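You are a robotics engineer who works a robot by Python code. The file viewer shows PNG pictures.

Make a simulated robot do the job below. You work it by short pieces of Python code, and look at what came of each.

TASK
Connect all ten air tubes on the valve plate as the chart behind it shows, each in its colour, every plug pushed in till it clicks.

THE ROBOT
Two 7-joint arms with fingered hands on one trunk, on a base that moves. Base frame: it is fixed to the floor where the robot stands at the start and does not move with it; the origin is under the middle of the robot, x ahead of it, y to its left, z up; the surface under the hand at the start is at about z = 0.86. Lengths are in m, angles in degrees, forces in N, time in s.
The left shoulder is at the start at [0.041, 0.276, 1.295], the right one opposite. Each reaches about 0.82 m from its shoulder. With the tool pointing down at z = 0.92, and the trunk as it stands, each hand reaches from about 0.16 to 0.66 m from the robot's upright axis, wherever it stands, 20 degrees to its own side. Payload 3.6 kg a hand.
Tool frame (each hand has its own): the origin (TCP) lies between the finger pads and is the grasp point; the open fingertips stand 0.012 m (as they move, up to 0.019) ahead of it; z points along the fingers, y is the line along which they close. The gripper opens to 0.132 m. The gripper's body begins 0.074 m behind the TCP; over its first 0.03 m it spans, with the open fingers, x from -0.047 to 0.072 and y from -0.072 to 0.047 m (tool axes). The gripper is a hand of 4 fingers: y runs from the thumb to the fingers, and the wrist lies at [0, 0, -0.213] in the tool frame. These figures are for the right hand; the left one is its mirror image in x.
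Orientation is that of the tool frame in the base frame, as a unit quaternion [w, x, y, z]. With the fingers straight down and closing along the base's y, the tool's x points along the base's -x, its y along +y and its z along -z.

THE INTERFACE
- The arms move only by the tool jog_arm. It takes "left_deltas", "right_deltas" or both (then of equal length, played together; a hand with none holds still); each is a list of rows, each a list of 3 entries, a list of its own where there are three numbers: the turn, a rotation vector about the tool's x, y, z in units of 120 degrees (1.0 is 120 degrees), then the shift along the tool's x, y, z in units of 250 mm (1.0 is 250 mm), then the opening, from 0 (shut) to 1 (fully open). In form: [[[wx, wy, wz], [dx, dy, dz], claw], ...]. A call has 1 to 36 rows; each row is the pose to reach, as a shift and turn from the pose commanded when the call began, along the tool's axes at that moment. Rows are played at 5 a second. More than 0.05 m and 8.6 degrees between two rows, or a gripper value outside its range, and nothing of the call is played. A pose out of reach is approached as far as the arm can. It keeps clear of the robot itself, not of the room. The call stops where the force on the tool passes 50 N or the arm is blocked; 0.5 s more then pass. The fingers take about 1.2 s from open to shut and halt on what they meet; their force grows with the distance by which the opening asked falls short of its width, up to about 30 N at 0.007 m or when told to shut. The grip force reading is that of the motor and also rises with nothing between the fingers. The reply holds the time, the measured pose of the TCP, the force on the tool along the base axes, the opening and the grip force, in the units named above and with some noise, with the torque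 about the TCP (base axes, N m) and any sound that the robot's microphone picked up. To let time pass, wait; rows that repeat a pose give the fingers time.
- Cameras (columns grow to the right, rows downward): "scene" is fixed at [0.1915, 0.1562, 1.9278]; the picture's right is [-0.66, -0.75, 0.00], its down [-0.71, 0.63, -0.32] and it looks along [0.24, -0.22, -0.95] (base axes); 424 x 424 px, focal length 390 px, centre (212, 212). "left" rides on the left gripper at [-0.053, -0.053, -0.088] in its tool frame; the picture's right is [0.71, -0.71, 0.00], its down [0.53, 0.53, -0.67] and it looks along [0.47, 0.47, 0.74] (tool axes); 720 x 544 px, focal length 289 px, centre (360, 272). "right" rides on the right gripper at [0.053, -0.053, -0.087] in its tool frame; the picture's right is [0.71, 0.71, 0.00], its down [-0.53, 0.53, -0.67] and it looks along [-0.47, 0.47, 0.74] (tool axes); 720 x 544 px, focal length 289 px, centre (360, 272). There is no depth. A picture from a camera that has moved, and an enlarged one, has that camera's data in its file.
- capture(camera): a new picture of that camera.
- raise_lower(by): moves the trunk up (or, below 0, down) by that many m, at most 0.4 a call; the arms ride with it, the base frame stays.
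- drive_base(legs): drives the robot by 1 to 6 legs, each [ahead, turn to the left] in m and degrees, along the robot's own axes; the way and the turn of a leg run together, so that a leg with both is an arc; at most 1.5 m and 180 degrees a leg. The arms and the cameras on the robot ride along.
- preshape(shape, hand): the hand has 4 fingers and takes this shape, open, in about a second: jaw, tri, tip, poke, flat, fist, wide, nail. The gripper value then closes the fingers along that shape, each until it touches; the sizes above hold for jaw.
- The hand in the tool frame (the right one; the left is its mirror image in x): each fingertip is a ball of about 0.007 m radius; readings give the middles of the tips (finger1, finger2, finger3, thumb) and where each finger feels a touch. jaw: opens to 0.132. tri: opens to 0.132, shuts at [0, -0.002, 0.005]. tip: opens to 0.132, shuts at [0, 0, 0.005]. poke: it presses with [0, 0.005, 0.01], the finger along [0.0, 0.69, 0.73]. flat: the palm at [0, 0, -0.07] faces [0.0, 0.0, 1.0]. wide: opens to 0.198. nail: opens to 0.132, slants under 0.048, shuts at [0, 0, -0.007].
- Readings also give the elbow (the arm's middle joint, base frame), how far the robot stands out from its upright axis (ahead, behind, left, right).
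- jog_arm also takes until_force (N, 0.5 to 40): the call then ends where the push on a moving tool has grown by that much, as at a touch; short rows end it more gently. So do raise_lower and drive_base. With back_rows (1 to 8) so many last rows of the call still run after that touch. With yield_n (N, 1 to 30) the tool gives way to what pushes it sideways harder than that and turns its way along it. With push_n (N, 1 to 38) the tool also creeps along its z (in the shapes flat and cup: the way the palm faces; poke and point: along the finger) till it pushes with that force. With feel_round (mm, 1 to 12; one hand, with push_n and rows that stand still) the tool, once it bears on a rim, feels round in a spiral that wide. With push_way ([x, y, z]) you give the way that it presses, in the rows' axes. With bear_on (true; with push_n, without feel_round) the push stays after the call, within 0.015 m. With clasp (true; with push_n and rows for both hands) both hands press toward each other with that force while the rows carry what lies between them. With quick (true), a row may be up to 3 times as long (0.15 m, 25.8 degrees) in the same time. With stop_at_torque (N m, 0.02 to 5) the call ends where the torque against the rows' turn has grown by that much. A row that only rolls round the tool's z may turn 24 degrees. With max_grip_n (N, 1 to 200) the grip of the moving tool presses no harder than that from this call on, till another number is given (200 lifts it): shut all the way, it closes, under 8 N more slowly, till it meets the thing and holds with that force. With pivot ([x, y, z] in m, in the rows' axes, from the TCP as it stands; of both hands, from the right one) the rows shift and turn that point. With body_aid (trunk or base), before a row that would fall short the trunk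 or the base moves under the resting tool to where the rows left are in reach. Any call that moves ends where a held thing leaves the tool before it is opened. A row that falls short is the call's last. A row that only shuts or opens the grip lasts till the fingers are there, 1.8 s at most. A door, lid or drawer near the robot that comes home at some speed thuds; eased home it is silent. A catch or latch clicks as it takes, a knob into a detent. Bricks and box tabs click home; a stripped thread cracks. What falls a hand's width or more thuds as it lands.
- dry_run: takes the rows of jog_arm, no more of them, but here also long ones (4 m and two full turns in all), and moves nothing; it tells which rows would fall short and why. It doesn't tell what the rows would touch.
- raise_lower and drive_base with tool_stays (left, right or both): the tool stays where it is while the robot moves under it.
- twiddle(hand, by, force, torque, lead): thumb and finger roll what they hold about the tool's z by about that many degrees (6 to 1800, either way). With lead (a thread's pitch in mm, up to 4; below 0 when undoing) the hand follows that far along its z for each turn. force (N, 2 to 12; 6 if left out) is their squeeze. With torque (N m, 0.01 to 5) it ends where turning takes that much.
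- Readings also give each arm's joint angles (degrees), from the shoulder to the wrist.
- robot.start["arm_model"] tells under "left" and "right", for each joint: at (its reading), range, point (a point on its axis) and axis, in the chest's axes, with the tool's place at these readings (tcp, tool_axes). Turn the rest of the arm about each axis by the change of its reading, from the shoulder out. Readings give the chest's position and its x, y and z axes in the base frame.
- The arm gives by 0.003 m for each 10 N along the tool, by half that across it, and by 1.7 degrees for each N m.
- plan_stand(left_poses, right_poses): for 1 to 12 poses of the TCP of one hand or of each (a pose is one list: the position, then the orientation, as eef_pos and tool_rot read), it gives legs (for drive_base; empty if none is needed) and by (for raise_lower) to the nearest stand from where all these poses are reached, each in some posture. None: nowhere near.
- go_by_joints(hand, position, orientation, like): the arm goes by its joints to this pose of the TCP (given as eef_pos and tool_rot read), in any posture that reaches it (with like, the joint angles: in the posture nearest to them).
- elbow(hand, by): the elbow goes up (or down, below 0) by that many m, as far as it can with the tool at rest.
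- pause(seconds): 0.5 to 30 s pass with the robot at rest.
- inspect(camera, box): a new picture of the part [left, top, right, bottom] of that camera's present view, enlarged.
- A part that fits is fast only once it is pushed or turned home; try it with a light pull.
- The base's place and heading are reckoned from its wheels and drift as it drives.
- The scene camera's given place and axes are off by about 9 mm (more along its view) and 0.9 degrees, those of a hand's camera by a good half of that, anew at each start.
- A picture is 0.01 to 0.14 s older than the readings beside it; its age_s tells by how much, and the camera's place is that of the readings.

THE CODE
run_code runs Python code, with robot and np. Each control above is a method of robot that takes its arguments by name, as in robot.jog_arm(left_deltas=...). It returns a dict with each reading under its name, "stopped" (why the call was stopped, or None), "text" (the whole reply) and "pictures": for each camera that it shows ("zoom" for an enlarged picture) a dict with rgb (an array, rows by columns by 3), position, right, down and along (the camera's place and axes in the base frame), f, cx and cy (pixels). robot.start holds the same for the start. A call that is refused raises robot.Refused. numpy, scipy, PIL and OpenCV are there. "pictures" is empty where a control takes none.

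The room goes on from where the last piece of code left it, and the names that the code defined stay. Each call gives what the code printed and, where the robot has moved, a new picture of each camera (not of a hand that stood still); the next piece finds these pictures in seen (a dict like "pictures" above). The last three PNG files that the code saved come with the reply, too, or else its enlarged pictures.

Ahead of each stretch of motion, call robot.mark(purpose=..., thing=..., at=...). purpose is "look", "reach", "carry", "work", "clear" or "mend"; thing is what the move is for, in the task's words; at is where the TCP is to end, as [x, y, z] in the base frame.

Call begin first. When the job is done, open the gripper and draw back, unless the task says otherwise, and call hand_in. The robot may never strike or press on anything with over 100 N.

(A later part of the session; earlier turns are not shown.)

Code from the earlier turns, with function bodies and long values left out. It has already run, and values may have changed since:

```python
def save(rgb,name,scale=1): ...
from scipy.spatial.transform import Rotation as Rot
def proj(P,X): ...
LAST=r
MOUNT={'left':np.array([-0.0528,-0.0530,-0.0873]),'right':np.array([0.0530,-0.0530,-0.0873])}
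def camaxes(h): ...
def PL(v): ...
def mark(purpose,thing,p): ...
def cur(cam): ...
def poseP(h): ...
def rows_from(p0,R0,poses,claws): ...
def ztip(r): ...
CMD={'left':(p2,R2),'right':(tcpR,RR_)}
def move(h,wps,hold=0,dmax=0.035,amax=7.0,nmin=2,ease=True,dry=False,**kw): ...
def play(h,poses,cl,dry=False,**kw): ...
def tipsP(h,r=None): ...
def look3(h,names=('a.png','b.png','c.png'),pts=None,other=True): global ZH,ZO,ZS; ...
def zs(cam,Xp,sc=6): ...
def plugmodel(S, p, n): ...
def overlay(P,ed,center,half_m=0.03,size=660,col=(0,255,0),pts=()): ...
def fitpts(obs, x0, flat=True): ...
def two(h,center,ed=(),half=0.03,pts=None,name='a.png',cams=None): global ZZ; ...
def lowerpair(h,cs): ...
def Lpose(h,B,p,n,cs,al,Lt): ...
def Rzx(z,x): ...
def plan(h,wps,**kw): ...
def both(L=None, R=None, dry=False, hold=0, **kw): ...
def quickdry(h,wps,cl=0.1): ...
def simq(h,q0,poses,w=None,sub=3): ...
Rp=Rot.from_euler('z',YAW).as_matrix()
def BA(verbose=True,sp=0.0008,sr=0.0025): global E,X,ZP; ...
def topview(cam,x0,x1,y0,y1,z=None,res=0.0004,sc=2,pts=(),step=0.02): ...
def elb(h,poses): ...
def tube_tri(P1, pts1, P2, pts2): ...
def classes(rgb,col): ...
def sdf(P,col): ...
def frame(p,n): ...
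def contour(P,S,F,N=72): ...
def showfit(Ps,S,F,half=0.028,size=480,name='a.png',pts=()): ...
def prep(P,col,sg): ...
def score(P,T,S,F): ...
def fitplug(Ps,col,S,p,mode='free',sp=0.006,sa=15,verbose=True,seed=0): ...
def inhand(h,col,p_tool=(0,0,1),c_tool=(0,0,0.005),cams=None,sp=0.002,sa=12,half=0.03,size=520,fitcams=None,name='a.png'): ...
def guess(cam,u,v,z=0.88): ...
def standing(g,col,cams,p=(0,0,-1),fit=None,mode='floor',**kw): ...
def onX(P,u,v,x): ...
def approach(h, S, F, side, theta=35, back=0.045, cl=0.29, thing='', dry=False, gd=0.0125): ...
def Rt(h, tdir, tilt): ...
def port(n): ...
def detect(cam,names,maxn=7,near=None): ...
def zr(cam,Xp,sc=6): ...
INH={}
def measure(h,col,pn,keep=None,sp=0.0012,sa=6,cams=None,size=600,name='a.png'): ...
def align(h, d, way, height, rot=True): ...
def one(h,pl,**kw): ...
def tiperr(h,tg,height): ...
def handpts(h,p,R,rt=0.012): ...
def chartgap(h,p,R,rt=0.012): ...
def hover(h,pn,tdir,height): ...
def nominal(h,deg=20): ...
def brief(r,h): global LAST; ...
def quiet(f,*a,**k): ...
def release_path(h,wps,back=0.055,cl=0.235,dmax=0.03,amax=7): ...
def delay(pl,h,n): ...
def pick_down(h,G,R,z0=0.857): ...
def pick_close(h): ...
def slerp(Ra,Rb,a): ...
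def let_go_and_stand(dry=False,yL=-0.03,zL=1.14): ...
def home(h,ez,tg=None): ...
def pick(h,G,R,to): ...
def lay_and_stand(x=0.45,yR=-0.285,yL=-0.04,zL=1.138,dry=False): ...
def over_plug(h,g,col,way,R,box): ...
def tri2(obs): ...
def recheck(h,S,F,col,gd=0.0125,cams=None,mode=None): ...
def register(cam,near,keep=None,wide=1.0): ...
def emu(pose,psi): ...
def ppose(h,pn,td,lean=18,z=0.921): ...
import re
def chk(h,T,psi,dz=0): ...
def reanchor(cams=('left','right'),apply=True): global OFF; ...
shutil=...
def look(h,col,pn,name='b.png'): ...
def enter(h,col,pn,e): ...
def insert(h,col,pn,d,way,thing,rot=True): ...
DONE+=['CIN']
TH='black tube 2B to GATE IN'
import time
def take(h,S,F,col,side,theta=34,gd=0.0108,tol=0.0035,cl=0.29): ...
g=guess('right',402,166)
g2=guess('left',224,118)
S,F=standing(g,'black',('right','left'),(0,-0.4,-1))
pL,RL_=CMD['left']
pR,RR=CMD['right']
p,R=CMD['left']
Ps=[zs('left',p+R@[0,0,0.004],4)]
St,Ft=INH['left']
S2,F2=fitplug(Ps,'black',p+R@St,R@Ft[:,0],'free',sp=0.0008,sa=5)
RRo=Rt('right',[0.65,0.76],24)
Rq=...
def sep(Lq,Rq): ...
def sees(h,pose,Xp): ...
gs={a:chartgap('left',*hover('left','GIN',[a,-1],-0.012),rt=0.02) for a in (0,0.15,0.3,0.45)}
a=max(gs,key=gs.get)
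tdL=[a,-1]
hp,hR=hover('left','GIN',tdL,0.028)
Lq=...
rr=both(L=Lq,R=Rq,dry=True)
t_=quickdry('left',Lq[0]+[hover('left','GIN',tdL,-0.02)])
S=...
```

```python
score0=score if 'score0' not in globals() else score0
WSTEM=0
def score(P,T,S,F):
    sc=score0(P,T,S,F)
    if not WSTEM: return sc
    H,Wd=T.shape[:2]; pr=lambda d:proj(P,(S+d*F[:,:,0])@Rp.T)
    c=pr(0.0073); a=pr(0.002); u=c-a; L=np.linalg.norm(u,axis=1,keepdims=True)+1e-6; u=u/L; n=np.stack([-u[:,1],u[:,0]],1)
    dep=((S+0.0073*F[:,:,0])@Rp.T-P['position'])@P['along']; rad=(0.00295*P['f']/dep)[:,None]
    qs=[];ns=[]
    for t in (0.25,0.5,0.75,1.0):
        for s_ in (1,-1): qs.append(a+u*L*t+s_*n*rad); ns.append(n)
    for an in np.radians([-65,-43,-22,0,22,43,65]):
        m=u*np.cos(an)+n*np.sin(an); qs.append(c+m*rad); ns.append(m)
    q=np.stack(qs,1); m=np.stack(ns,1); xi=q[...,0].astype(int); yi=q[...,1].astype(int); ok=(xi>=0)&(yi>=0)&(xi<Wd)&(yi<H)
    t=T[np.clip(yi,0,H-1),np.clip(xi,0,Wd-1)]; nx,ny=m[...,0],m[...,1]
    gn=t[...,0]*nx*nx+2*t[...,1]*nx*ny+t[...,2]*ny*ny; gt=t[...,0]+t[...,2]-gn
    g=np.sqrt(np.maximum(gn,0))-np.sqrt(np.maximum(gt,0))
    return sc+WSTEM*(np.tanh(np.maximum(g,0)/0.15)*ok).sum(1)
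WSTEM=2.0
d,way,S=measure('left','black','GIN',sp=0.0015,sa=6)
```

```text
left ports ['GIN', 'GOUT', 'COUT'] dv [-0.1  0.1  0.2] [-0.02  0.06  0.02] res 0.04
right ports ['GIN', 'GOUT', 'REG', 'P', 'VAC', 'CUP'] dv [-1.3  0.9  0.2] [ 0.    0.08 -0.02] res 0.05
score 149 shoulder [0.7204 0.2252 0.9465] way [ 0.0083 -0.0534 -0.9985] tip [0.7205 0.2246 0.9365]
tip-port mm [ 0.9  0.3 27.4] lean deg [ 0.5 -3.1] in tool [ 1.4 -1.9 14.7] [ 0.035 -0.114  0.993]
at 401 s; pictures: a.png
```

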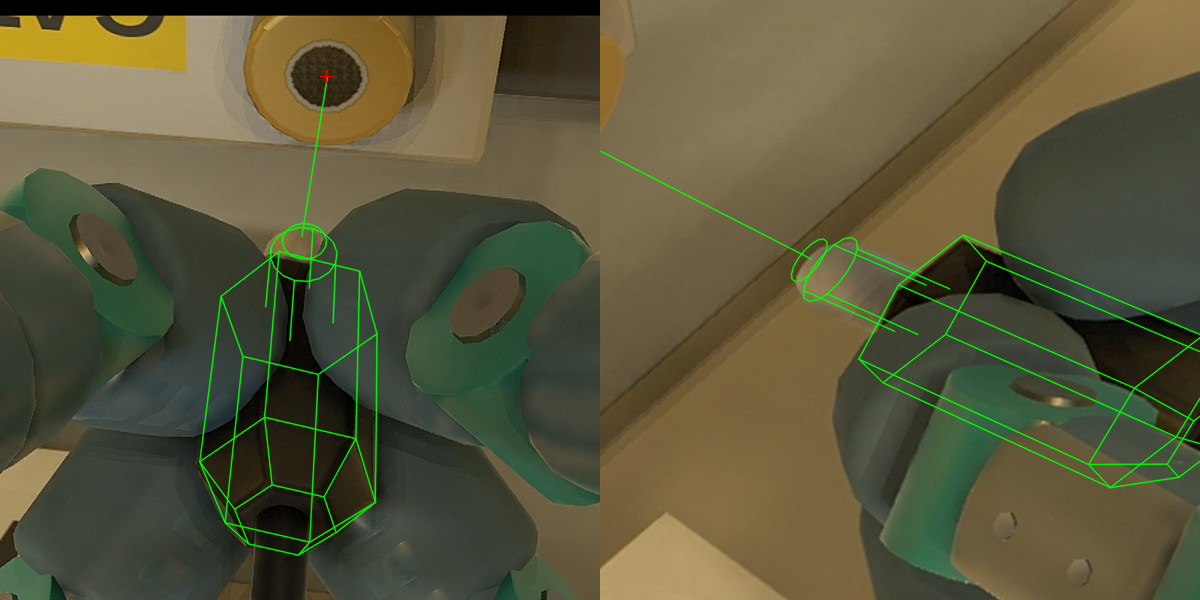

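```python
def safe_insert(h,col,pn,d,way):
    CMD[h]=poseP(h)
    a=align(h,d,way,0.003); b=align(h,d,way,-0.011); c=align(h,d,way,-0.019)
    txt=quickdry(h,[a,c]); print(txt,chartgap(h,*b),chartgap(h,*b,rt=0.023))
    if 'every row' in txt and chartgap(h,*b)>0.006: return insert(h,col,pn,d,way,TH)
ok=safe_insert('left','black','GIN',d,way)
```

```text
every row is in reach 0.0137 0.0118
t 402.4 
  left [0.721 0.223 0.937] F [ 0.7  0.4 -0.6] w 0.0178 grip 13.1 q [78, 25, -64, 32, 85, -81, -33] elb [0.42 0.28 1.18]
  left err mm [ 1.7 -2.   1.3] deg [-0.15  0.05  0.03]
tip-port mm [ 1.3 -1.9  3.5] lean deg [-0.1 -1. ] in tool [ 1.4 -1.7 14.8] [ 0.023 -0.103  0.994]
t 403.5 
  left [0.721 0.224 0.937] F [-0.   0.8  0. ] w 0.0178 grip 13.3 q [77, 26, -64, 33, 85, -81, -33] elb [0.42 0.28 1.18]
  left err mm [ 2.7 -2.1 -0.4] deg [-0.13  0.17 -0.12]
tip-port mm [1.5 0.6 2.5] lean deg [1.6 0.6] in tool [ 1.9 -2.2 14.1] [ 0.067 -0.101  0.993]
t 404.6 
  left [0.719 0.224 0.937] F [-0.4 -0.1 -0.4] w 0.0178 grip 13.1 q [77, 26, -64, 34, 84, -81, -32] elb [0.42 0.29 1.18]
  left err mm [ 1.2 -1.5  0.1] deg [-0.2   0.14  0.03]
tip-port mm [0.1 0.5 2.1] lean deg [2.  0.9] in tool [ 2.1 -1.8 14.5] [ 0.074 -0.1    0.992]
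t 405.9 
  left [0.719 0.224 0.931] F [2.1 0.3 3.9] w 0.0178 grip 13.4 q [76, 26, -64, 34, 84, -80, -32] elb [0.42 0.29 1.18]
  left err mm [ 1.8 -0.6  3.5] deg [-0.12 -0.13  0.02]
tip-port mm [ 1.   0.9 -2.9] lean deg [3.8 1.8] in tool [ 2.7 -1.4 14.4] [ 0.103 -0.091  0.991]
t 407.6  heard: snap
  left [0.72  0.224 0.924] F [-0.2  1.  11.4] w 0.0181 grip 12.8 q [76, 25, -64, 31, 84, -79, -34] elb [0.42 0.28 1.17]
  left err mm [ 0.9 -0.8  8. ] deg [-0.08 -0.16 -0.11]
SNAP
at 408 s; pictures: scene, left, b.png
```

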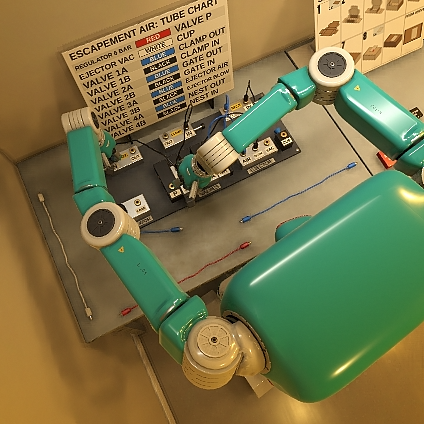

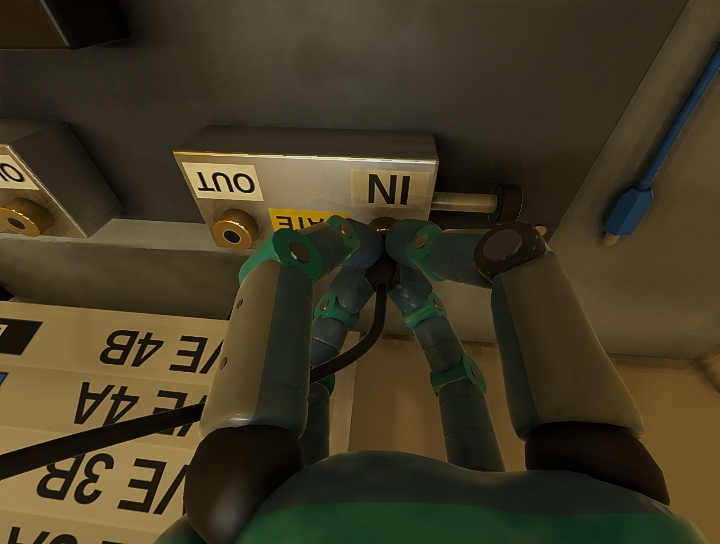

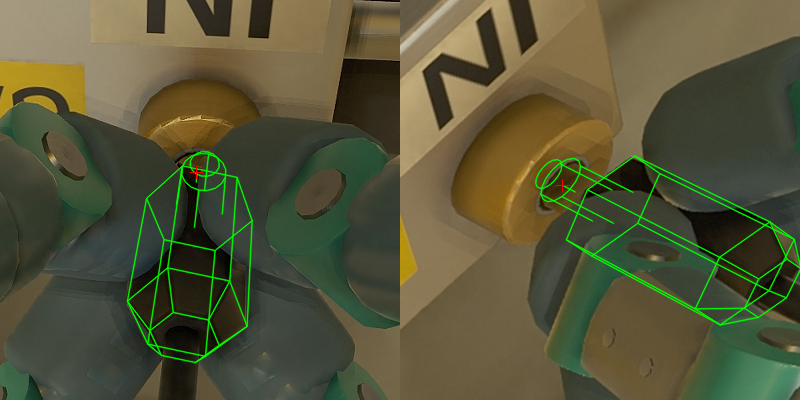

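```python
DONE+=['GIN']
def look(h,col,pn,name='b.png'):
    global WSTEM
    k=WSTEM; WSTEM=0
    try: (d,way,S),txt=quiet(measure,h,col,pn,sp=0.0003,sa=1.2,size=400,name=name)
    finally: WSTEM=k
    print(' | '.join(l[:60] for l in txt.split('\n')[:2])); print(txt.split('\n')[-2]); return d,way
pl_,Rl=poseP('left')
for pos,td,tl in (((0.60,0.21,1.0),[0.1,-1],15),((0.60,0.20,1.0),[0.1,-1],8),((0.59,0.20,0.99),[0.3,-1],10),((0.60,0.19,1.0),[0.3,-1],15)):
    RLo=Rt('left',td,tl)
    Lq=release_path('left',[(np.array([0.675,0.245,1.015]),slerp(Rl,RLo,0.5),0.235),(np.array(pos),RLo,0.235)],dmax=0.022)
    print(pos,td,tl,sees('left',Lq[0][-1],port('2B')),end=' '); elb('left',Lq[0])
CMD['right']=poseP('right'); pR,RR=CMD['right']
td=[1,0.1]; hp,hR=hover('right','2B',td,0.03)
Rq=plan('right',[(np.array([0.56,0.035,0.995]),slerp(RR,hR,0.8),0),(hp+[-0.012,0,0.01],hR,0),(hp,hR,0)],dmax=0.013,amax=5)
elb('right',Rq[0]); print(quickdry('right',Rq[0]+[hover('right','2B',td,-0.02)]), hp+hR@MOUNT['right'])
```

```text
(0.6, 0.21, 1.0) [0.1, -1] 15 (array([146., 134.]), array([0.523, 0.225, 1.084])) left elbow min [0.35  0.282 1.173] max [0.421 0.418 1.207] q end [ 67.  52. -57.  87.  92. -85.  -2.] q6 range -88.0 -79.0 q2min 25.0
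(0.6, 0.2, 1.0) [0.1, -1] 8 (array([121., 146.]), array([0.524, 0.205, 1.086])) left elbow min [0.365 0.282 1.173] max [0.421 0.402 1.209] q end [ 71.  49. -60.  87.  88. -88.   3.] q6 range -89.0 -79.0 q2min 25.0
(0.59, 0.2, 0.99) [0.3, -1] 10 (array([101., 108.]), array([0.514, 0.193, 1.076])) left elbow min [0.352 0.282 1.173] max [0.421 0.415 1.209] q end [ 68.  51. -59.  92.  87. -85.  16.] q6 range -88.0 -79.0 q2min 25.0
(0.6, 0.19, 1.0) [0.3, -1] 15 (array([154.,  89.]), array([0.522, 0.19 , 1.084])) left elbow min [0.352 0.282 1.173] max [0.421 0.415 1.206] q end [ 67.  51. -57.  90.  89. -82.  14.] q6 range -87.0 -79.0 q2min 25.0
right elbow min [ 0.501 -0.275  1.219] max [ 0.504 -0.265  1.239] q end [ 89.  15. -83.  79.  69. -78. 132.] q6 range -80.0 -68.0 q2min 15.0
every row is in reach [0.5715 0.096  1.0479]
at 408 s; pictures: scene
```

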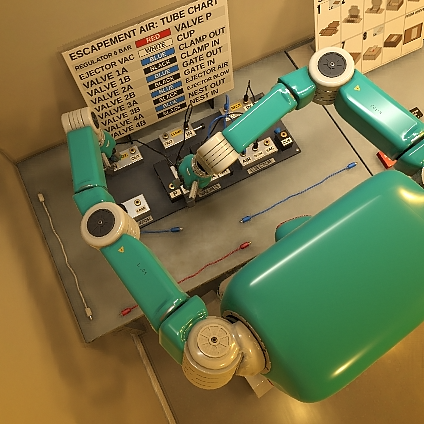

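```python
RLo=Rt('left',[0.1,-1],10)
Lq=release_path('left',[(np.array([0.675,0.245,1.01]),slerp(Rl,RLo,0.5),0.235),(np.array([0.605,0.21,0.985]),RLo,0.235)],dmax=0.022)
elb('left',Lq[0]); rr=both(L=Lq,R=delay(Rq,'right',4),dry=True)
if 'every row' in rr['text']:
    mark('carry',TH,hp); r=both(L=Lq,R=delay(Rq,'right',4),hold=1)
    d,way,S=measure('right','black','2B',sp=0.002,sa=8)
```

```text
left elbow min [0.36  0.282 1.173] max [0.421 0.406 1.206] q end [ 68.  49. -60.  85.  88. -86.  -0.] q6 range -89.0 -79.0 q2min 25.0
18 rows; every row is in reach
left fingertips at the last pose, as now bent (base frame): [[0.633, 0.034, 0.985], [0.647, 0.031, 0.985], [0.65, 0.045, 0.982], [0.634, 0.048, 0.982]]
right fingertips at the last pose, as now bent (base frame): [[0.603, -0.136, 0.967], [0.6, -0.15, 0.967], [0.586, -0.149, 0.962], [0.589, -0.133, 0.962]]
t 412.1 
  left [0.606 0.211 0.987] F [-0.1 -0.1 -0.9] w 0.0324 grip 0.0 q [70, 51, -62, 85, 90, -84, 0] elb [0.36 0.41 1.19]
  right [0.609 0.024 0.968] F [ 0.1  0.  -0.2] w 0.0166 grip 12.8 q [89, 16, -83, 80, 70, -78, 132] elb [ 0.5  -0.27  1.22]
  left err mm [-0.1 -0.   1. ] deg [-0.17 -0.15  0.23]
  right err mm [ 2.2 -0.3  1.8] deg [ 0.08  0.05 -0.  ]
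right ports ['2B', '2A', '1A', 'COUT'] dv [-0.7  1.9 -0.2] [-0.05 -0.03 -0.13] res 0.03
left ports ['2B', '2A', '1A', 'P', 'COUT'] dv [0.2 0.8 0.5] [-0.01 -0.03 -0.  ] res 0.05
score 120 shoulder [0.6111 0.0228 0.9519] way [ 0.0103  0.0024 -0.9999] tip [0.6112 0.0229 0.9419]
tip-port mm [ 1.3 -1.6 32.8] lean deg [0.6 0.1] in tool [-3.  -3.3 16.4] [-0.232 -0.234  0.944]
at 412 s; pictures: scene, right, left, a.png
```

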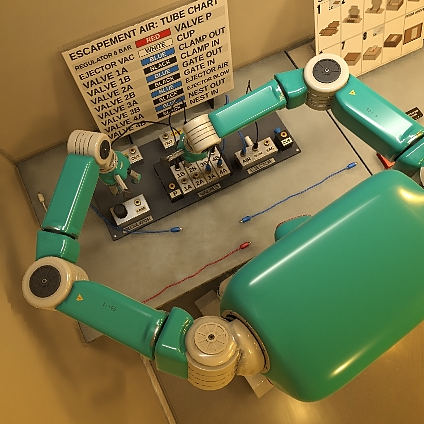

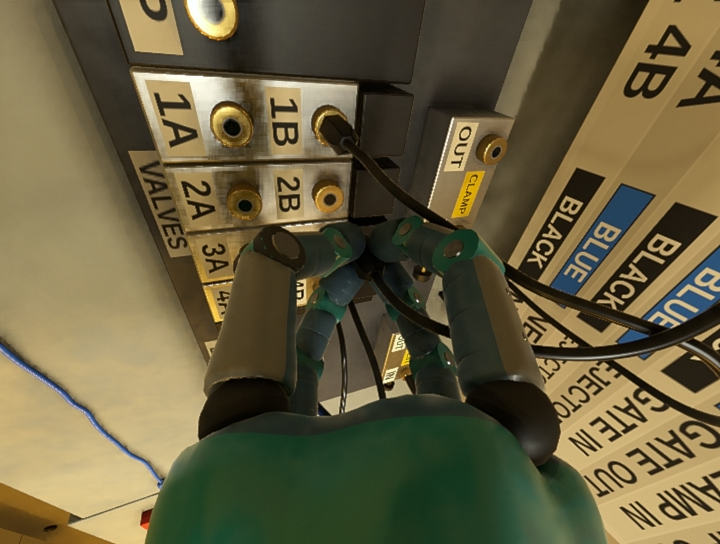

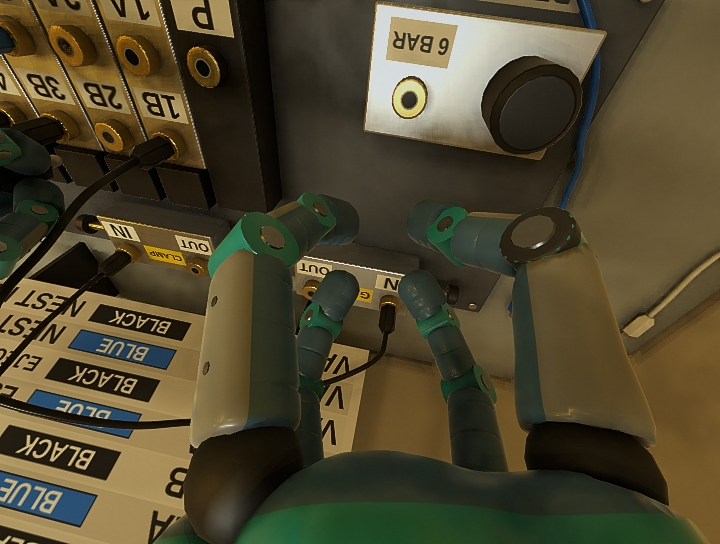

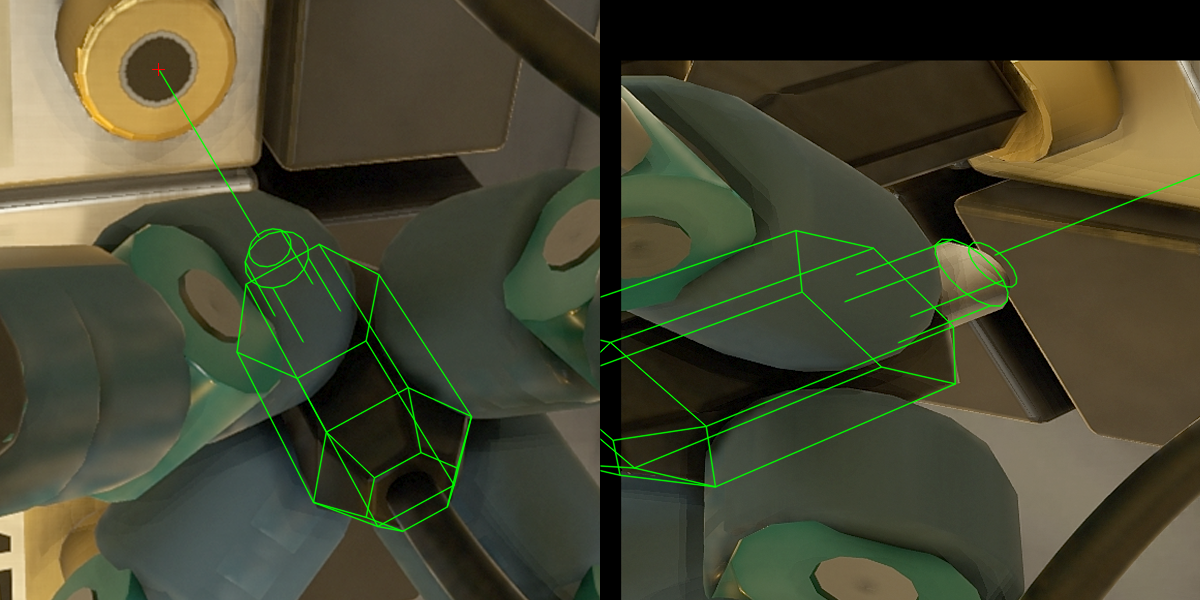

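```python
ok=safe_insert('right','black','2B',d,way)
```

```text
every row is in reach 0.1257 0.12
t 413.7 
  right [0.61  0.024 0.938] F [-0.4 -0.4  0.4] w 0.0166 grip 12.9 q [88, 14, -85, 78, 69, -75, 132] elb [ 0.5  -0.26  1.2 ]
  right err mm [ 1.3 -1.1 -0.3] deg [0.05 0.15 0.02]
right ports ['2A', '1A', 'COUT'] dv [-0.7  1.5 -0. ] [-0.04  | left ports ['2B', '2A', '1A', 'P', 'COUT'] dv [0.2 0.8 0.6] 
tip-port mm [ 1.4 -0.5  2.7] lean deg [0.  0.7] in tool [-2.8 -3.3 16.5] [-0.221 -0.238  0.946]
t 414.6 
  right [0.608 0.023 0.937] F [0.1 1.3 0.5] w 0.0166 grip 13.5 q [87, 14, -85, 78, 69, -75, 132] elb [ 0.5  -0.26  1.21]
  right err mm [-1.4 -2.  -1.1] deg [0.01 0.24 0.06]
right ports ['1A', 'P', 'COUT'] dv [ 0.1  1.5 -0.5] [-0.05 - | left ports ['2B', '2A', '1A', 'P', 'COUT'] dv [0.3 0.9 0.6] 
tip-port mm [-1.7 -0.7  1.8] lean deg [-0.   0.3] in tool [-2.7 -3.3 16.7] [-0.225 -0.235  0.946]
t 415.3 
  right [0.611 0.026 0.938] F [-0.3 -0.6 -1.2] w 0.0166 grip 12.7 q [88, 14, -85, 77, 69, -76, 132] elb [ 0.5  -0.26  1.2 ]
  right err mm [ 0.1  0.6 -1.1] deg [-0.13  0.19  0.14]
right ports ['1A', 'P', 'COUT'] dv [-0.8  2.7 -0.4] [-0.08 - | left ports ['2A', '1A', 'P', 'COUT'] dv [0.3 0.8 0.7] [ 0.02
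tip-port mm [0.2 1.1 2. ] lean deg [0.1 0.3] in tool [-2.9 -3.1 16.7] [-0.223 -0.235  0.946]
t 416.5 
  right [0.609 0.025 0.931] F [-0.8 -1.2  3.4] w 0.0164 grip 13.4 q [87, 14, -86, 77, 68, -75, 132] elb [ 0.5  -0.26  1.2 ]
  right err mm [-0.2 -0.   1.9] deg [-0.09 -0.01  0.1 ]
right ports ['1A', 'P', 'COUT'] dv [-1.3  1.3  0.4] [-0.03   | left ports ['2A', '1A', 'P', 'COUT'] dv [0.4 0.9 0.6] [ 0.02
tip-port mm [-0.3  0.  -4. ] lean deg [-0.5 -0.2] in tool [-3.  -2.9 16.6] [-0.238 -0.239  0.941]
t 418.0  heard: snap
  right [0.609 0.025 0.923] F [ 0.2 -1.8 14.7] w 0.0165 grip 13.2 q [86, 13, -86, 77, 67, -74, 132] elb [ 0.5  -0.26  1.2 ]
  right err mm [ 0.7 -1.1  6.7] deg [ 0.02 -0.23  0.09]
SNAP
at 418 s; pictures: scene, right, b.png
```

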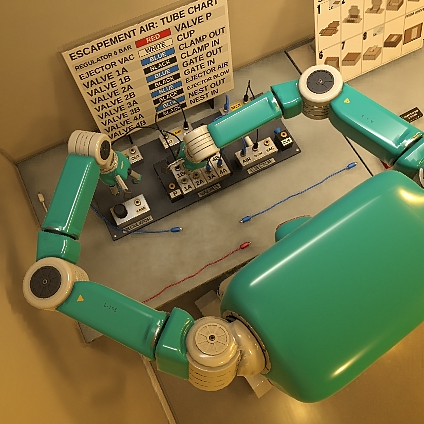

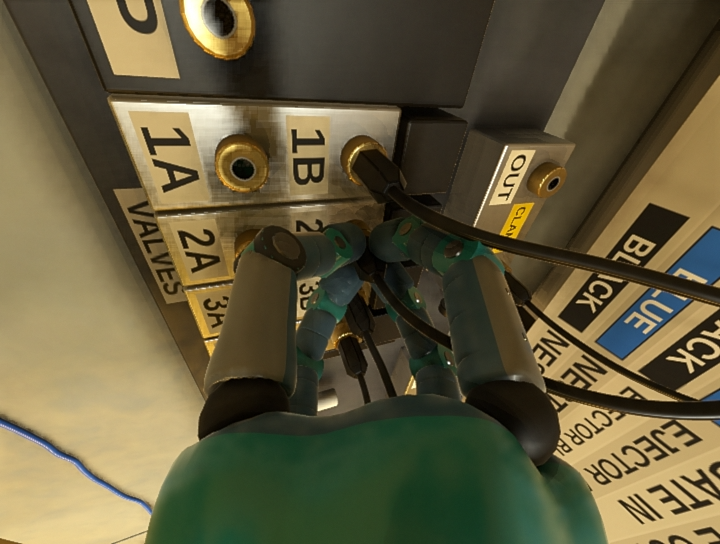

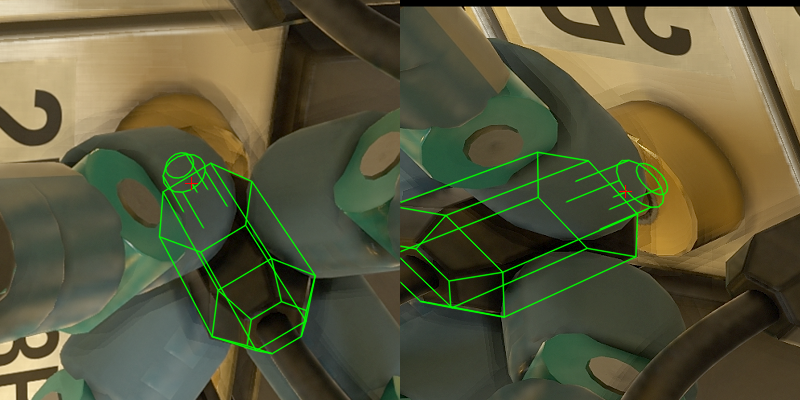

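```python
DONE+=['2B']
def enter(h,col,pn,e):
    for k,gain in enumerate((0.75,0.55)):
        if np.linalg.norm(e[:2])<0.0017: break
        p,R=CMD[h]; r=one(h,([(p-[gain*e[0],gain*e[1],(e[2]-0.0015)*(0.6 if e[2]>0.0015 else 1)],R)]*3,[0]*3)); e,_=look(h,col,pn)
    if np.linalg.norm(e[:2])>0.002: print('still off'); return False
    p,R=CMD[h]; dz=e[2]+0.0055; n=int(np.ceil(dz/0.002))
    r=one(h,([(p-[0.7*e[0],0.7*e[1],dz*i/n],R) for i in range(1,n+1)],[0]*n),until_force=6); e,_=look(h,col,pn)
    if e[2]>-0.002 and np.linalg.norm(e[:2])>0.001: print('not entered'); return False
    p,R=CMD[h]; F_=PL(r[h+'_wrist_force']); dz=0.0105+e[2]+0.0085-max(F_[2],0)*0.0006; n=int(np.ceil(dz/0.0025))
    side=np.array([*np.clip(F_[:2]*0.0002,-0.0007,0.0007),0])
    r=one(h,([(p+side-[0,0,dz*i/n],R) for i in range(1,n+1)],[0]*n),until_force=18)
    ok='snap' in r['text']; print('SNAP' if ok else 'no snap'); return ok
save(topview('scene',0.36,0.62,0.0,0.36,res=0.0005,sc=4,step=0.02),'a.png')
RvR=Rzx([0,0,-1],[0.22,1,0]); pl_,Rl=poseP('right')
Rq=release_path('right',[(np.array([0.52,0.05,1.0]),slerp(Rl,RvR,0.6),0.4),(np.array([0.456,0.14,0.935]),RvR,1.0)],dmax=0.022)
CMD['left']=poseP('left')
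Lq=plan('left',[(np.array([0.655,0.255,1.08]),Rt('left',[0.1,-1],3),0.235)],dmax=0.018)
elb('left',Lq[0]); elb('right',Rq[0]); rr=both(L=Lq,R=Rq,dry=True)
rr=both(L=Lq,R=(Rq[0]+[(np.array([0.456,0.14,0.9]),RvR),(np.array([0.456,0.14,0.857]),RvR)],Rq[1]+[0.2,0.2]),dry=True)
```

```text
left elbow min [0.362 0.373 1.198] max [0.388 0.406 1.252] q end [ 83.  46. -63.  65.  91. -97. -11.] q6 range -97.0 -85.0 q2min 46.0
right elbow min [ 0.437 -0.269  1.192] max [ 0.503 -0.145  1.238] q end [ 91. -10. -80.  57.  86. -82. 104.] q6 range -84.0 -74.0 q2min -10.0
17 rows; right hand would fall short: row 15, 16, 17 (row 15: the arm would meet the robot's body; short by 0.011 m and 1.0 degrees; no clear posture reaches the last pose from here; it does with the tool turned by [14.0, 4.0, 0.0] degrees about the base axes; with body_aid the robot looks for a place from which the rows are in reach)
left fingertips at the last pose, as now bent (base frame): [[0.683, 0.057, 1.076], [0.714, 0.052, 1.076], [0.719, 0.082, 1.074], [0.689, 0.088, 1.074]]
right fingertips at the last pose, as now bent (base frame): [[0.481, 0.021, 0.932], [0.484, 0.007, 0.932], [0.47, 0.002, 0.933], [0.466, 0.017, 0.932]]
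19 rows; right hand would fall short: row 15, 16, 17, 18, 19 (row 15: the arm would meet the robot's body; short by 0.011 m and 1.0 degrees; the last pose is in reach with the trunk moved by -0.45 m; with body_aid the robot looks for a place from which the rows are in reach)
left fingertips at the last pose, as now bent (base frame): [[0.683, 0.057, 1.076], [0.714, 0.052, 1.076], [0.719, 0.082, 1.074], [0.689, 0.088, 1.074]]
right fingertips at the last pose, as now bent (base frame): [[0.481, 0.021, 0.854], [0.484, 0.007, 0.854], [0.47, 0.002, 0.855], [0.466, 0.017, 0.854]]
at 418 s; pictures: scene, a.png
```

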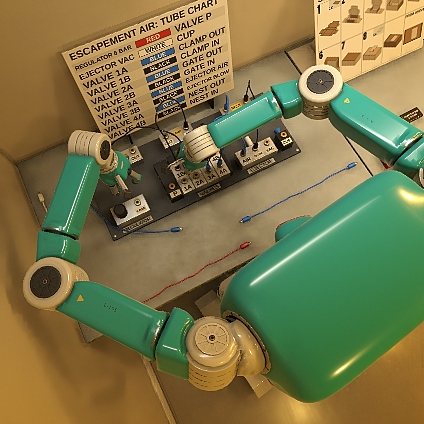

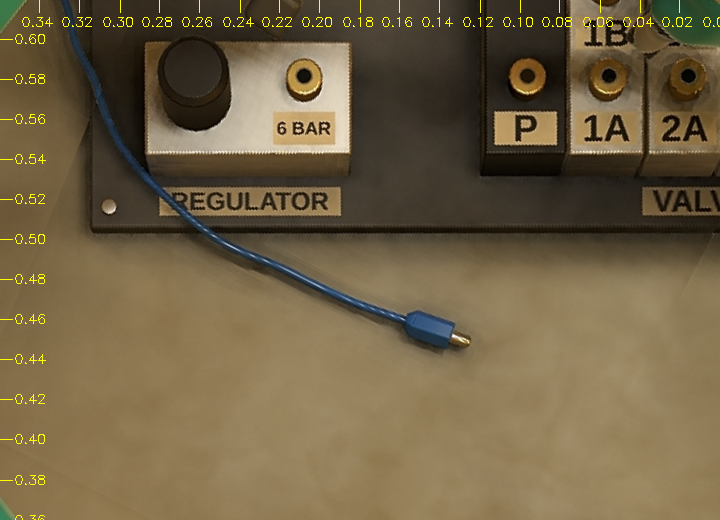

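```python
B0=PL([*LAST['robot x, y, heading'][:2],0]); CB=B0+0.07*np.array([np.cos(np.radians(7.7)),np.sin(np.radians(7.7)),0])
def emu(pose,psi):
    Rz=Rot.from_euler('z',-psi,degrees=True).as_matrix(); return (CB+Rz@(pose[0]-CB),Rz@pose[1])
CMD['right']=poseP('right'); CMD['left']=poseP('left')
def chk2(h,T,psi,dz=0,pre=()):
    T=emu(T,psi); T=(T[0]-[0,0,dz],T[1]); t=quickdry(h,list(pre)+[(T[0]+[0,0,0.075],T[1]),(T[0]+[0,0,0.04],T[1]),T])
    m=re.search(r'([0-9.]+) m',t); return 'ok' if 'every row' in t else (m.group(1) if m else t[:30])
T=(np.array([0.455,0.145,0.857]),RvR)
print([[chk2('right',T,psi,dz,[(np.array([0.52,0.03,1.0]),RvR)]) for psi in (0,2,3,4,6)] for dz in (0,0.05,0.1)])
for pn in ('GOUT','COUT'):
    for td,ln in (([0,-1],10),([0.2,-1],20),([0.5,-0.87],20),([0.5,-0.87],12)):
        print(pn,td,ln,[[chk2('left',ppose('left',pn,td,ln,0.915),psi,dz) for psi in (0,2,3,4,6)] for dz in (0,-0.05)])
```

```text
[['0.039', '0.028', '0.023', '0.017', '0.004'], ['0.053', '0.041', '0.035', '0.03', '0.018'], ['0.072', '0.062', '0.056', '0.05', '0.035']]
GOUT [0, -1] 10 [['0.018', '0.004', '0.009', '0.016', '0.027'], ['ok', '0.005', '0.01', '0.016', '0.027']]
GOUT [0.2, -1] 20 [['ok', 'ok', '0.031', '0.034', '0.012'], ['ok', 'ok', 'ok', '0.02', '0.012']]
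GOUT [0.5, -0.87] 20 [['ok', 'ok', 'ok', 'ok', 'ok'], ['ok', 'ok', 'ok', 'ok', 'ok']]
GOUT [0.5, -0.87] 12 [['ok', 'ok', 'ok', 'ok', '0.033'], ['ok', 'ok', 'ok', 'ok', '0.03']]
COUT [0, -1] 10 [['0.01', '0.023', '0.029', '0.036', '0.047'], ['0.009', '0.021', '0.028', '0.035', '0.046']]
COUT [0.2, -1] 20 [['ok', '0.037', '0.023', '0.011', '0.024'], ['ok', 'ok', '0.019', '0.008', '0.023']]
COUT [0.5, -0.87] 20 [['ok', 'ok', 'ok', 'ok', '0.01'], ['ok', 'ok', 'ok', 'ok', 'ok']]
COUT [0.5, -0.87] 12 [['ok', '0.008', '0.012', '0.004', '0.019'], ['ok', 'ok', 'ok', '0.004', '0.018']]
at 418 s; pictures: scene
```

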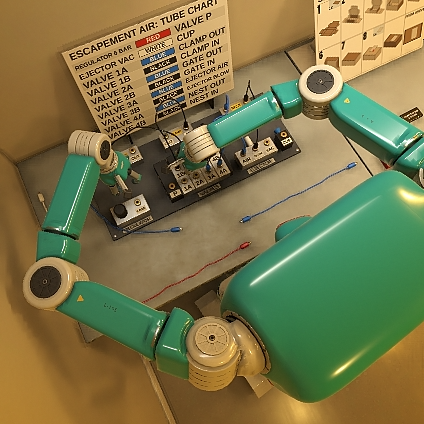

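```python
save(topview('scene',0.30,0.50,-0.30,0.18,res=0.0005,sc=4,step=0.02),'a.png')
TH='blue tube 2A to GATE OUT'
RvL=Rzx([0,0,-1],[-0.12,1,0]); pl_,Rl=poseP('right'); RRw=Rt('right',[0,1],22)
Rq=release_path('right',[(np.array([0.525,0.0,1.02]),slerp(Rl,RRw,0.3),0.25),(np.array([0.465,-0.12,1.02]),slerp(Rl,RRw,0.75),0.29),(np.array([0.45,-0.245,0.99]),RRw,0.29)],dmax=0.028)
CMD['left']=poseP('left'); pL,RL_=CMD['left']
Lq=plan('left',[(np.array([0.51,0.13,1.0]),slerp(RL_,RvL,0.5),0.5),(np.array([0.392,-0.047,0.935]),RvL,1.0)],dmax=0.027,amax=6)
Lq2=delay(Lq,'left',7); sep(Lq2,Rq); elb('right',Rq[0]); rr=both(L=Lq2,R=Rq,dry=True)
seq=Lq[0]+[(np.array(p),R) for p,R in (((0.392,-0.047,0.857),RvL),((0.41,-0.06,1.0),RvL),((0.43,-0.05,1.11),RvL),((0.44,-0.03,1.195),RvL),((0.425,0.02,1.05),RvL),((0.42,0.035,0.87),RvL),((0.43,0.015,0.99),Rt('left',[0,-1],22)),((0.435,-0.06,0.886),Rt('left',[0,-1],20)))]
o=elb('left',seq); print([tuple(a[1].round(2)) for a in o[-9:]])
rr=robot.dry_run(left_deltas=rows_from(*CMD['left'],seq,[0.2]*len(seq)),right_deltas=rows_from(*CMD['right'],[Rq[0][min(2*i,len(Rq[0])-1)] for i in range(len(seq))],[0.2]*len(seq))); print(len(seq),rr['text'][:400])
```

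```text
sep 0.181 0.221
right elbow min [ 0.384 -0.593  1.197] max [ 0.511 -0.26   1.275] q end [ 75.  83. -84. 141.  87. -51.  35.] q6 range -79.0 -51.0 q2min 13.0
22 rows; every row is in reach
left fingertips at the last pose, as now bent (base frame): [[0.363, -0.172, 0.931], [0.388, -0.154, 0.931], [0.37, -0.129, 0.931], [0.345, -0.147, 0.931]]
right fingertips at the last pose, as now bent (base frame): [[0.36, -0.346, 0.984], [0.375, -0.351, 0.984], [0.371, -0.364, 0.979], [0.357, -0.36, 0.978]]
left elbow min [0.355 0.227 1.098] max [0.436 0.415 1.294] q end [ 63.  25. -77. 109.  66. -69.  42.] q6 range -112.0 -69.0 q2min 15.0
[(np.float64(0.42), np.float64(0.24), np.float64(1.14)), (np.float64(0.41), np.float64(0.24), np.float64(1.1)), (np.float64(0.43), np.float64(0.23), np.float64(1.18)), (np.float64(0.44), np.float64(0.23), np.float64(1.24)), (np.float64(0.43), np.float64(0.24), np.float64(1.29)), (np.float64(0.42), np.float64(0.3), np.float64(1.2)), (np.float64(0.38), np.float64(0.32), np.float64(1.1)), (np.float64(0.38), np.float64(0.38), np.float64(1.16)), (np.float64(0.39), np.float64(0.3), np.float64(1.1))]
23 every row is in reach
left fingertips at the last pose, as now bent (base frame): [[0.385, -0.186, 0.888], [0.415, -0.194, 0.888], [0.423, -0.166, 0.877], [0.393, -0.158, 0.877]]
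right fingertips at the last pose, as now bent (base frame): [[0.36, -0.346, 0.984], [0.375, -0.351, 0.984], [0.371, -0.364, 0.979], [0.357, -0.36, 0.978]]
at 418 s; pictures: scene, a.png
```

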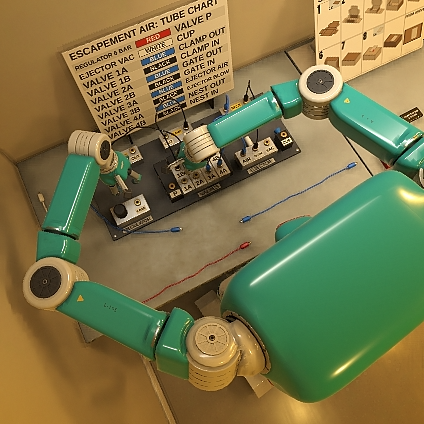

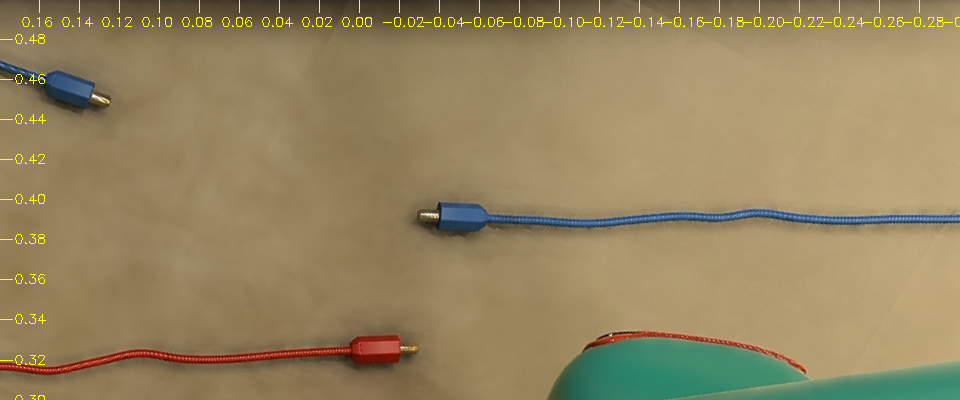

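```python
RvL=Rzx([0,0,-1],[-0.135,1,0])
Lq=plan('left',[(np.array([0.51,0.125,1.0]),slerp(RL_,RvL,0.5),0.5),(np.array([0.392,-0.05,0.935]),RvL,1.0)],dmax=0.027,amax=6)
mark('reach',TH,[0.392,-0.05,0.86]); r=both(L=delay(Lq,'left',7),R=Rq)
WSTEM=0
if not r['stopped']: G=over_plug('left',(0.3915,-0.051),'blue',[0,1,0],RvL,(0.33,0.47,-0.18,0.07))
```

```text
t 423.2 
  left [ 0.393 -0.047  0.938] F [ 1.  -0.1 -0.3] w 0.1315 grip 0.1 q [76, 17, -76, 113, 76, -92, 109] elb [0.43 0.24 1.15]
  right [ 0.45  -0.242  0.984] F [ 0.5 -0.2 -0.1] w 0.037 grip 0.1 q [74, 82, -84, 141, 87, -52, 36] elb [ 0.39 -0.59  1.27]
  left err mm [1.5 0.4 3. ] deg [-0.1   0.13 -0.08]
  right err mm [-0.3  1.3 -6.9] deg [-0.12  0.48 -0.32]
t 424.1 
  left [ 0.393 -0.047  0.938] F [-0.4  0.1 -0.1] w 0.132 grip 0.0 q [76, 17, -76, 113, 76, -92, 109] elb [0.43 0.24 1.15]
score 91 shoulder [ 0.3917 -0.0384  0.866 ] way [0.0403 0.9992 0.    ] tip [ 0.3922 -0.0284  0.866 ]
[ 0.3913 -0.0499  0.866 ]
at 424 s; pictures: scene, right, left, a.png, b.png
```

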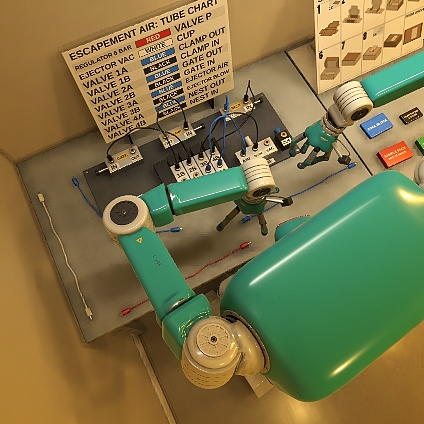

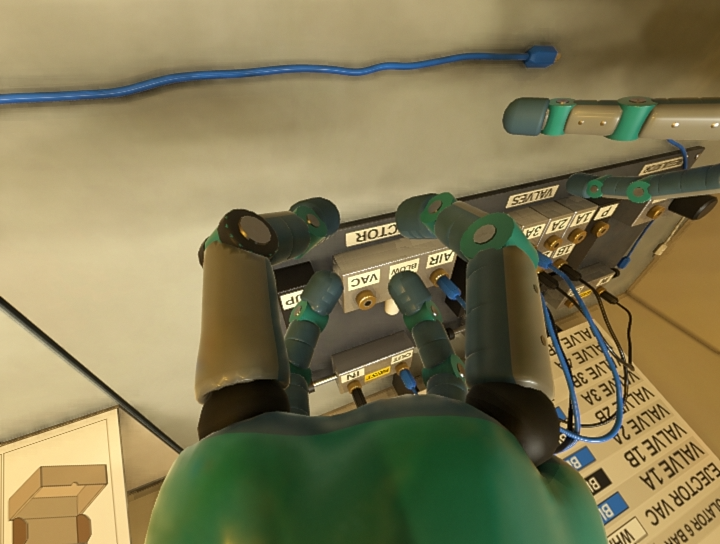

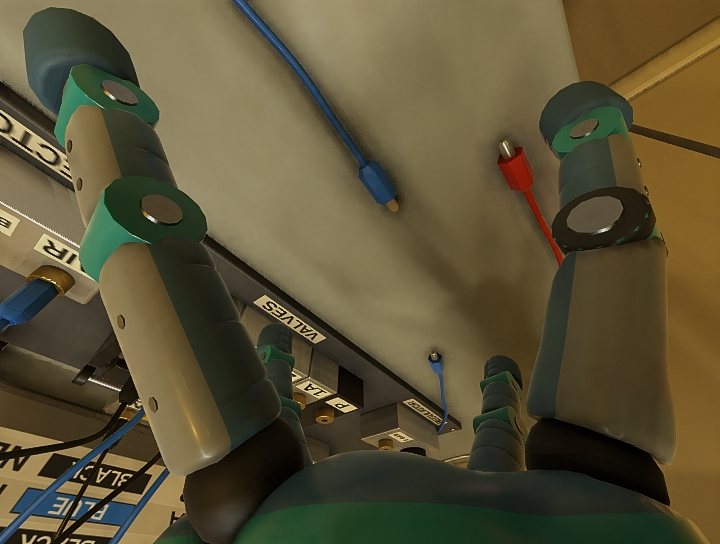

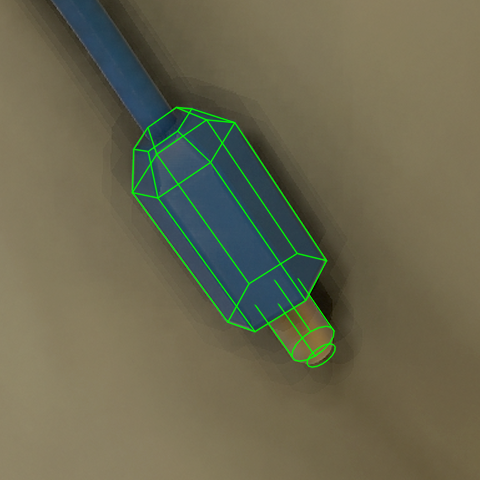

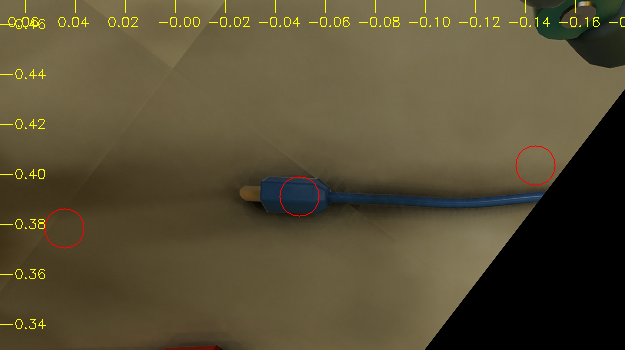

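```python
ok=pick('left',G,RvL,[0.44,-0.03,1.192]); print(ok)
if ok:
    CMD['left']=poseP('left')
    Lq=plan('left',[(np.array([0.41,-0.045,1.0]),RvL,0),(np.array([0.428,-0.035,1.11]),RvL,0),(np.array([0.435,-0.03,1.19]),RvL,0)],dmax=0.017,amax=5)
    elb('left',Lq[0]); rr=both(L=Lq,dry=True)
    if 'every row' in rr['text']: r=both(L=Lq,hold=2); time.sleep(2.5); save(np.hstack([cur('left')['rgb'],cur('right')['rgb']]),'a.png')
```

```text
t 428.1 STOP: stopped in row 14 (left hand): the force on the tool changed by as much as was asked; the commanded pose now l
  left [ 0.391 -0.05   0.86 ] F [ 0.6 -0.4  2.6] w 0.0226 grip 0.1 q [69, 14, -85, 108, 66, -86, 107] elb [0.41 0.24 1.11]
  err mm [-1.7 -1.   1.4] deg [ 0.2   0.14 -0.12]
[[ 0.4014 -0.1451  0.8668]
 [ 0.4065 -0.0486  0.8662]
 [ 0.3766  0.0449  0.8684]
 [ 0.3732 -0.0534  0.865 ]]
t 429.2 
  left [ 0.391 -0.049  0.86 ] F [ 0.  -0.4  1.8] w 0.0126 grip 5.0 q [69, 15, -85, 108, 66, -86, 107] elb [0.41 0.24 1.11]
  err mm [ 0.1  0.1 -0. ] deg [-0.11 -0.02  0.02]
t 430.4 
  left [ 0.39  -0.05   0.888] F [ 0.3  0.5 -0.4] w 0.0124 grip 5.7 q [72, 15, -81, 110, 69, -89, 108] elb [0.42 0.24 1.12]
  err mm [ 1.1  0.2 -2.1] deg [0.13 0.06 0.06]
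True
left elbow min [0.416 0.237 1.127] max [0.434 0.246 1.299] q end [  98.   24.  -51.  102.  104. -110.  102.] q6 range -110.0 -89.0 q2min 15.0
20 rows; every row is in reach
left fingertips at the last pose, as now bent (base frame): [[0.399, -0.23, 1.194], [0.422, -0.145, 1.201], [0.422, -0.062, 1.191], [0.399, -0.142, 1.201]]
t 434.9 
  left [ 0.433 -0.028  1.192] F [ 0.3 -0.  -0.5] w 0.0123 grip 4.5 q [107, 30, -60, 103, 112, -100, 100] elb [0.41 0.25 1.35]
  left err mm [-2.9  0.5  2.6] deg [ 0.08 -0.11  0.24]
at 436 s; pictures: scene, left, a.png
```

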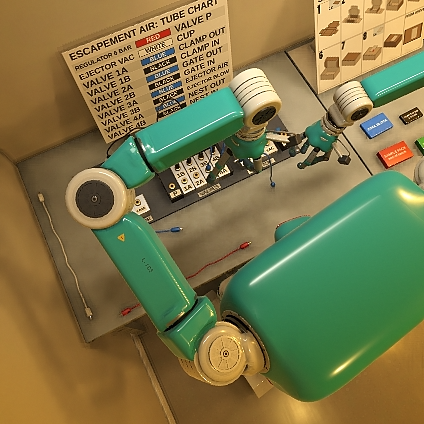

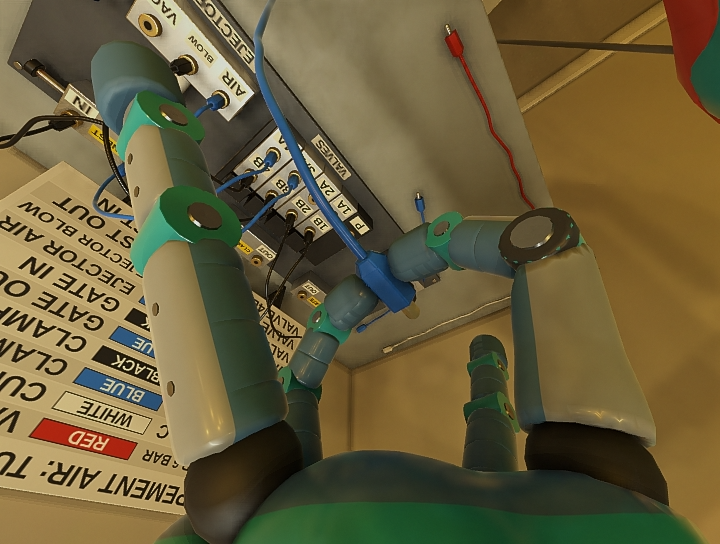

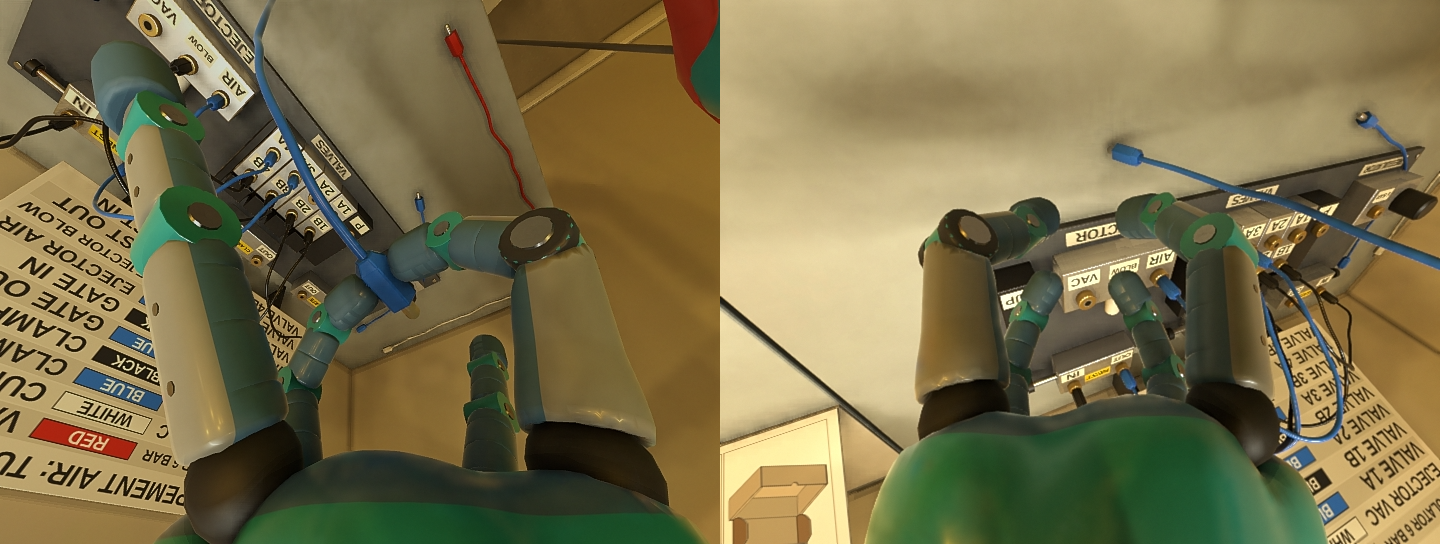

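```python
g=guess('right',407,154); print(g,guess('scene',273,184))
S,F=standing(g,'blue',('right','scene'),(0,-0.35,-1),fit=('right',))
approach('right',S,F,[0,1,0],theta=35,thing=TH,dry=True,gd=0.011)
```

```text
[ 0.4456 -0.1671  0.88  ] [ 0.4469 -0.168   0.88  ]
score 97 shoulder [ 0.447  -0.1695  0.8702] way [ 0.0721 -0.2573 -0.9636] tip [ 0.4477 -0.1721  0.8606]
right elbow min [ 0.394 -0.587  1.175] max [ 0.454 -0.515  1.266] q end [ 65.  57. -90. 133.  55. -55.  59.] q6 range -56.0 -51.0 q2min 57.0
tool z [ 0.07    0.3435 -0.9365]
11 rows; every row is in reach
right fingertips at the last pose, as now bent (base frame): [[0.371, -0.258, 0.886], [0.406, -0.268, 0.888], [0.398, -0.301, 0.875], [0.362, -0.292, 0.873]]
at 436 s; pictures: scene, a.png
```

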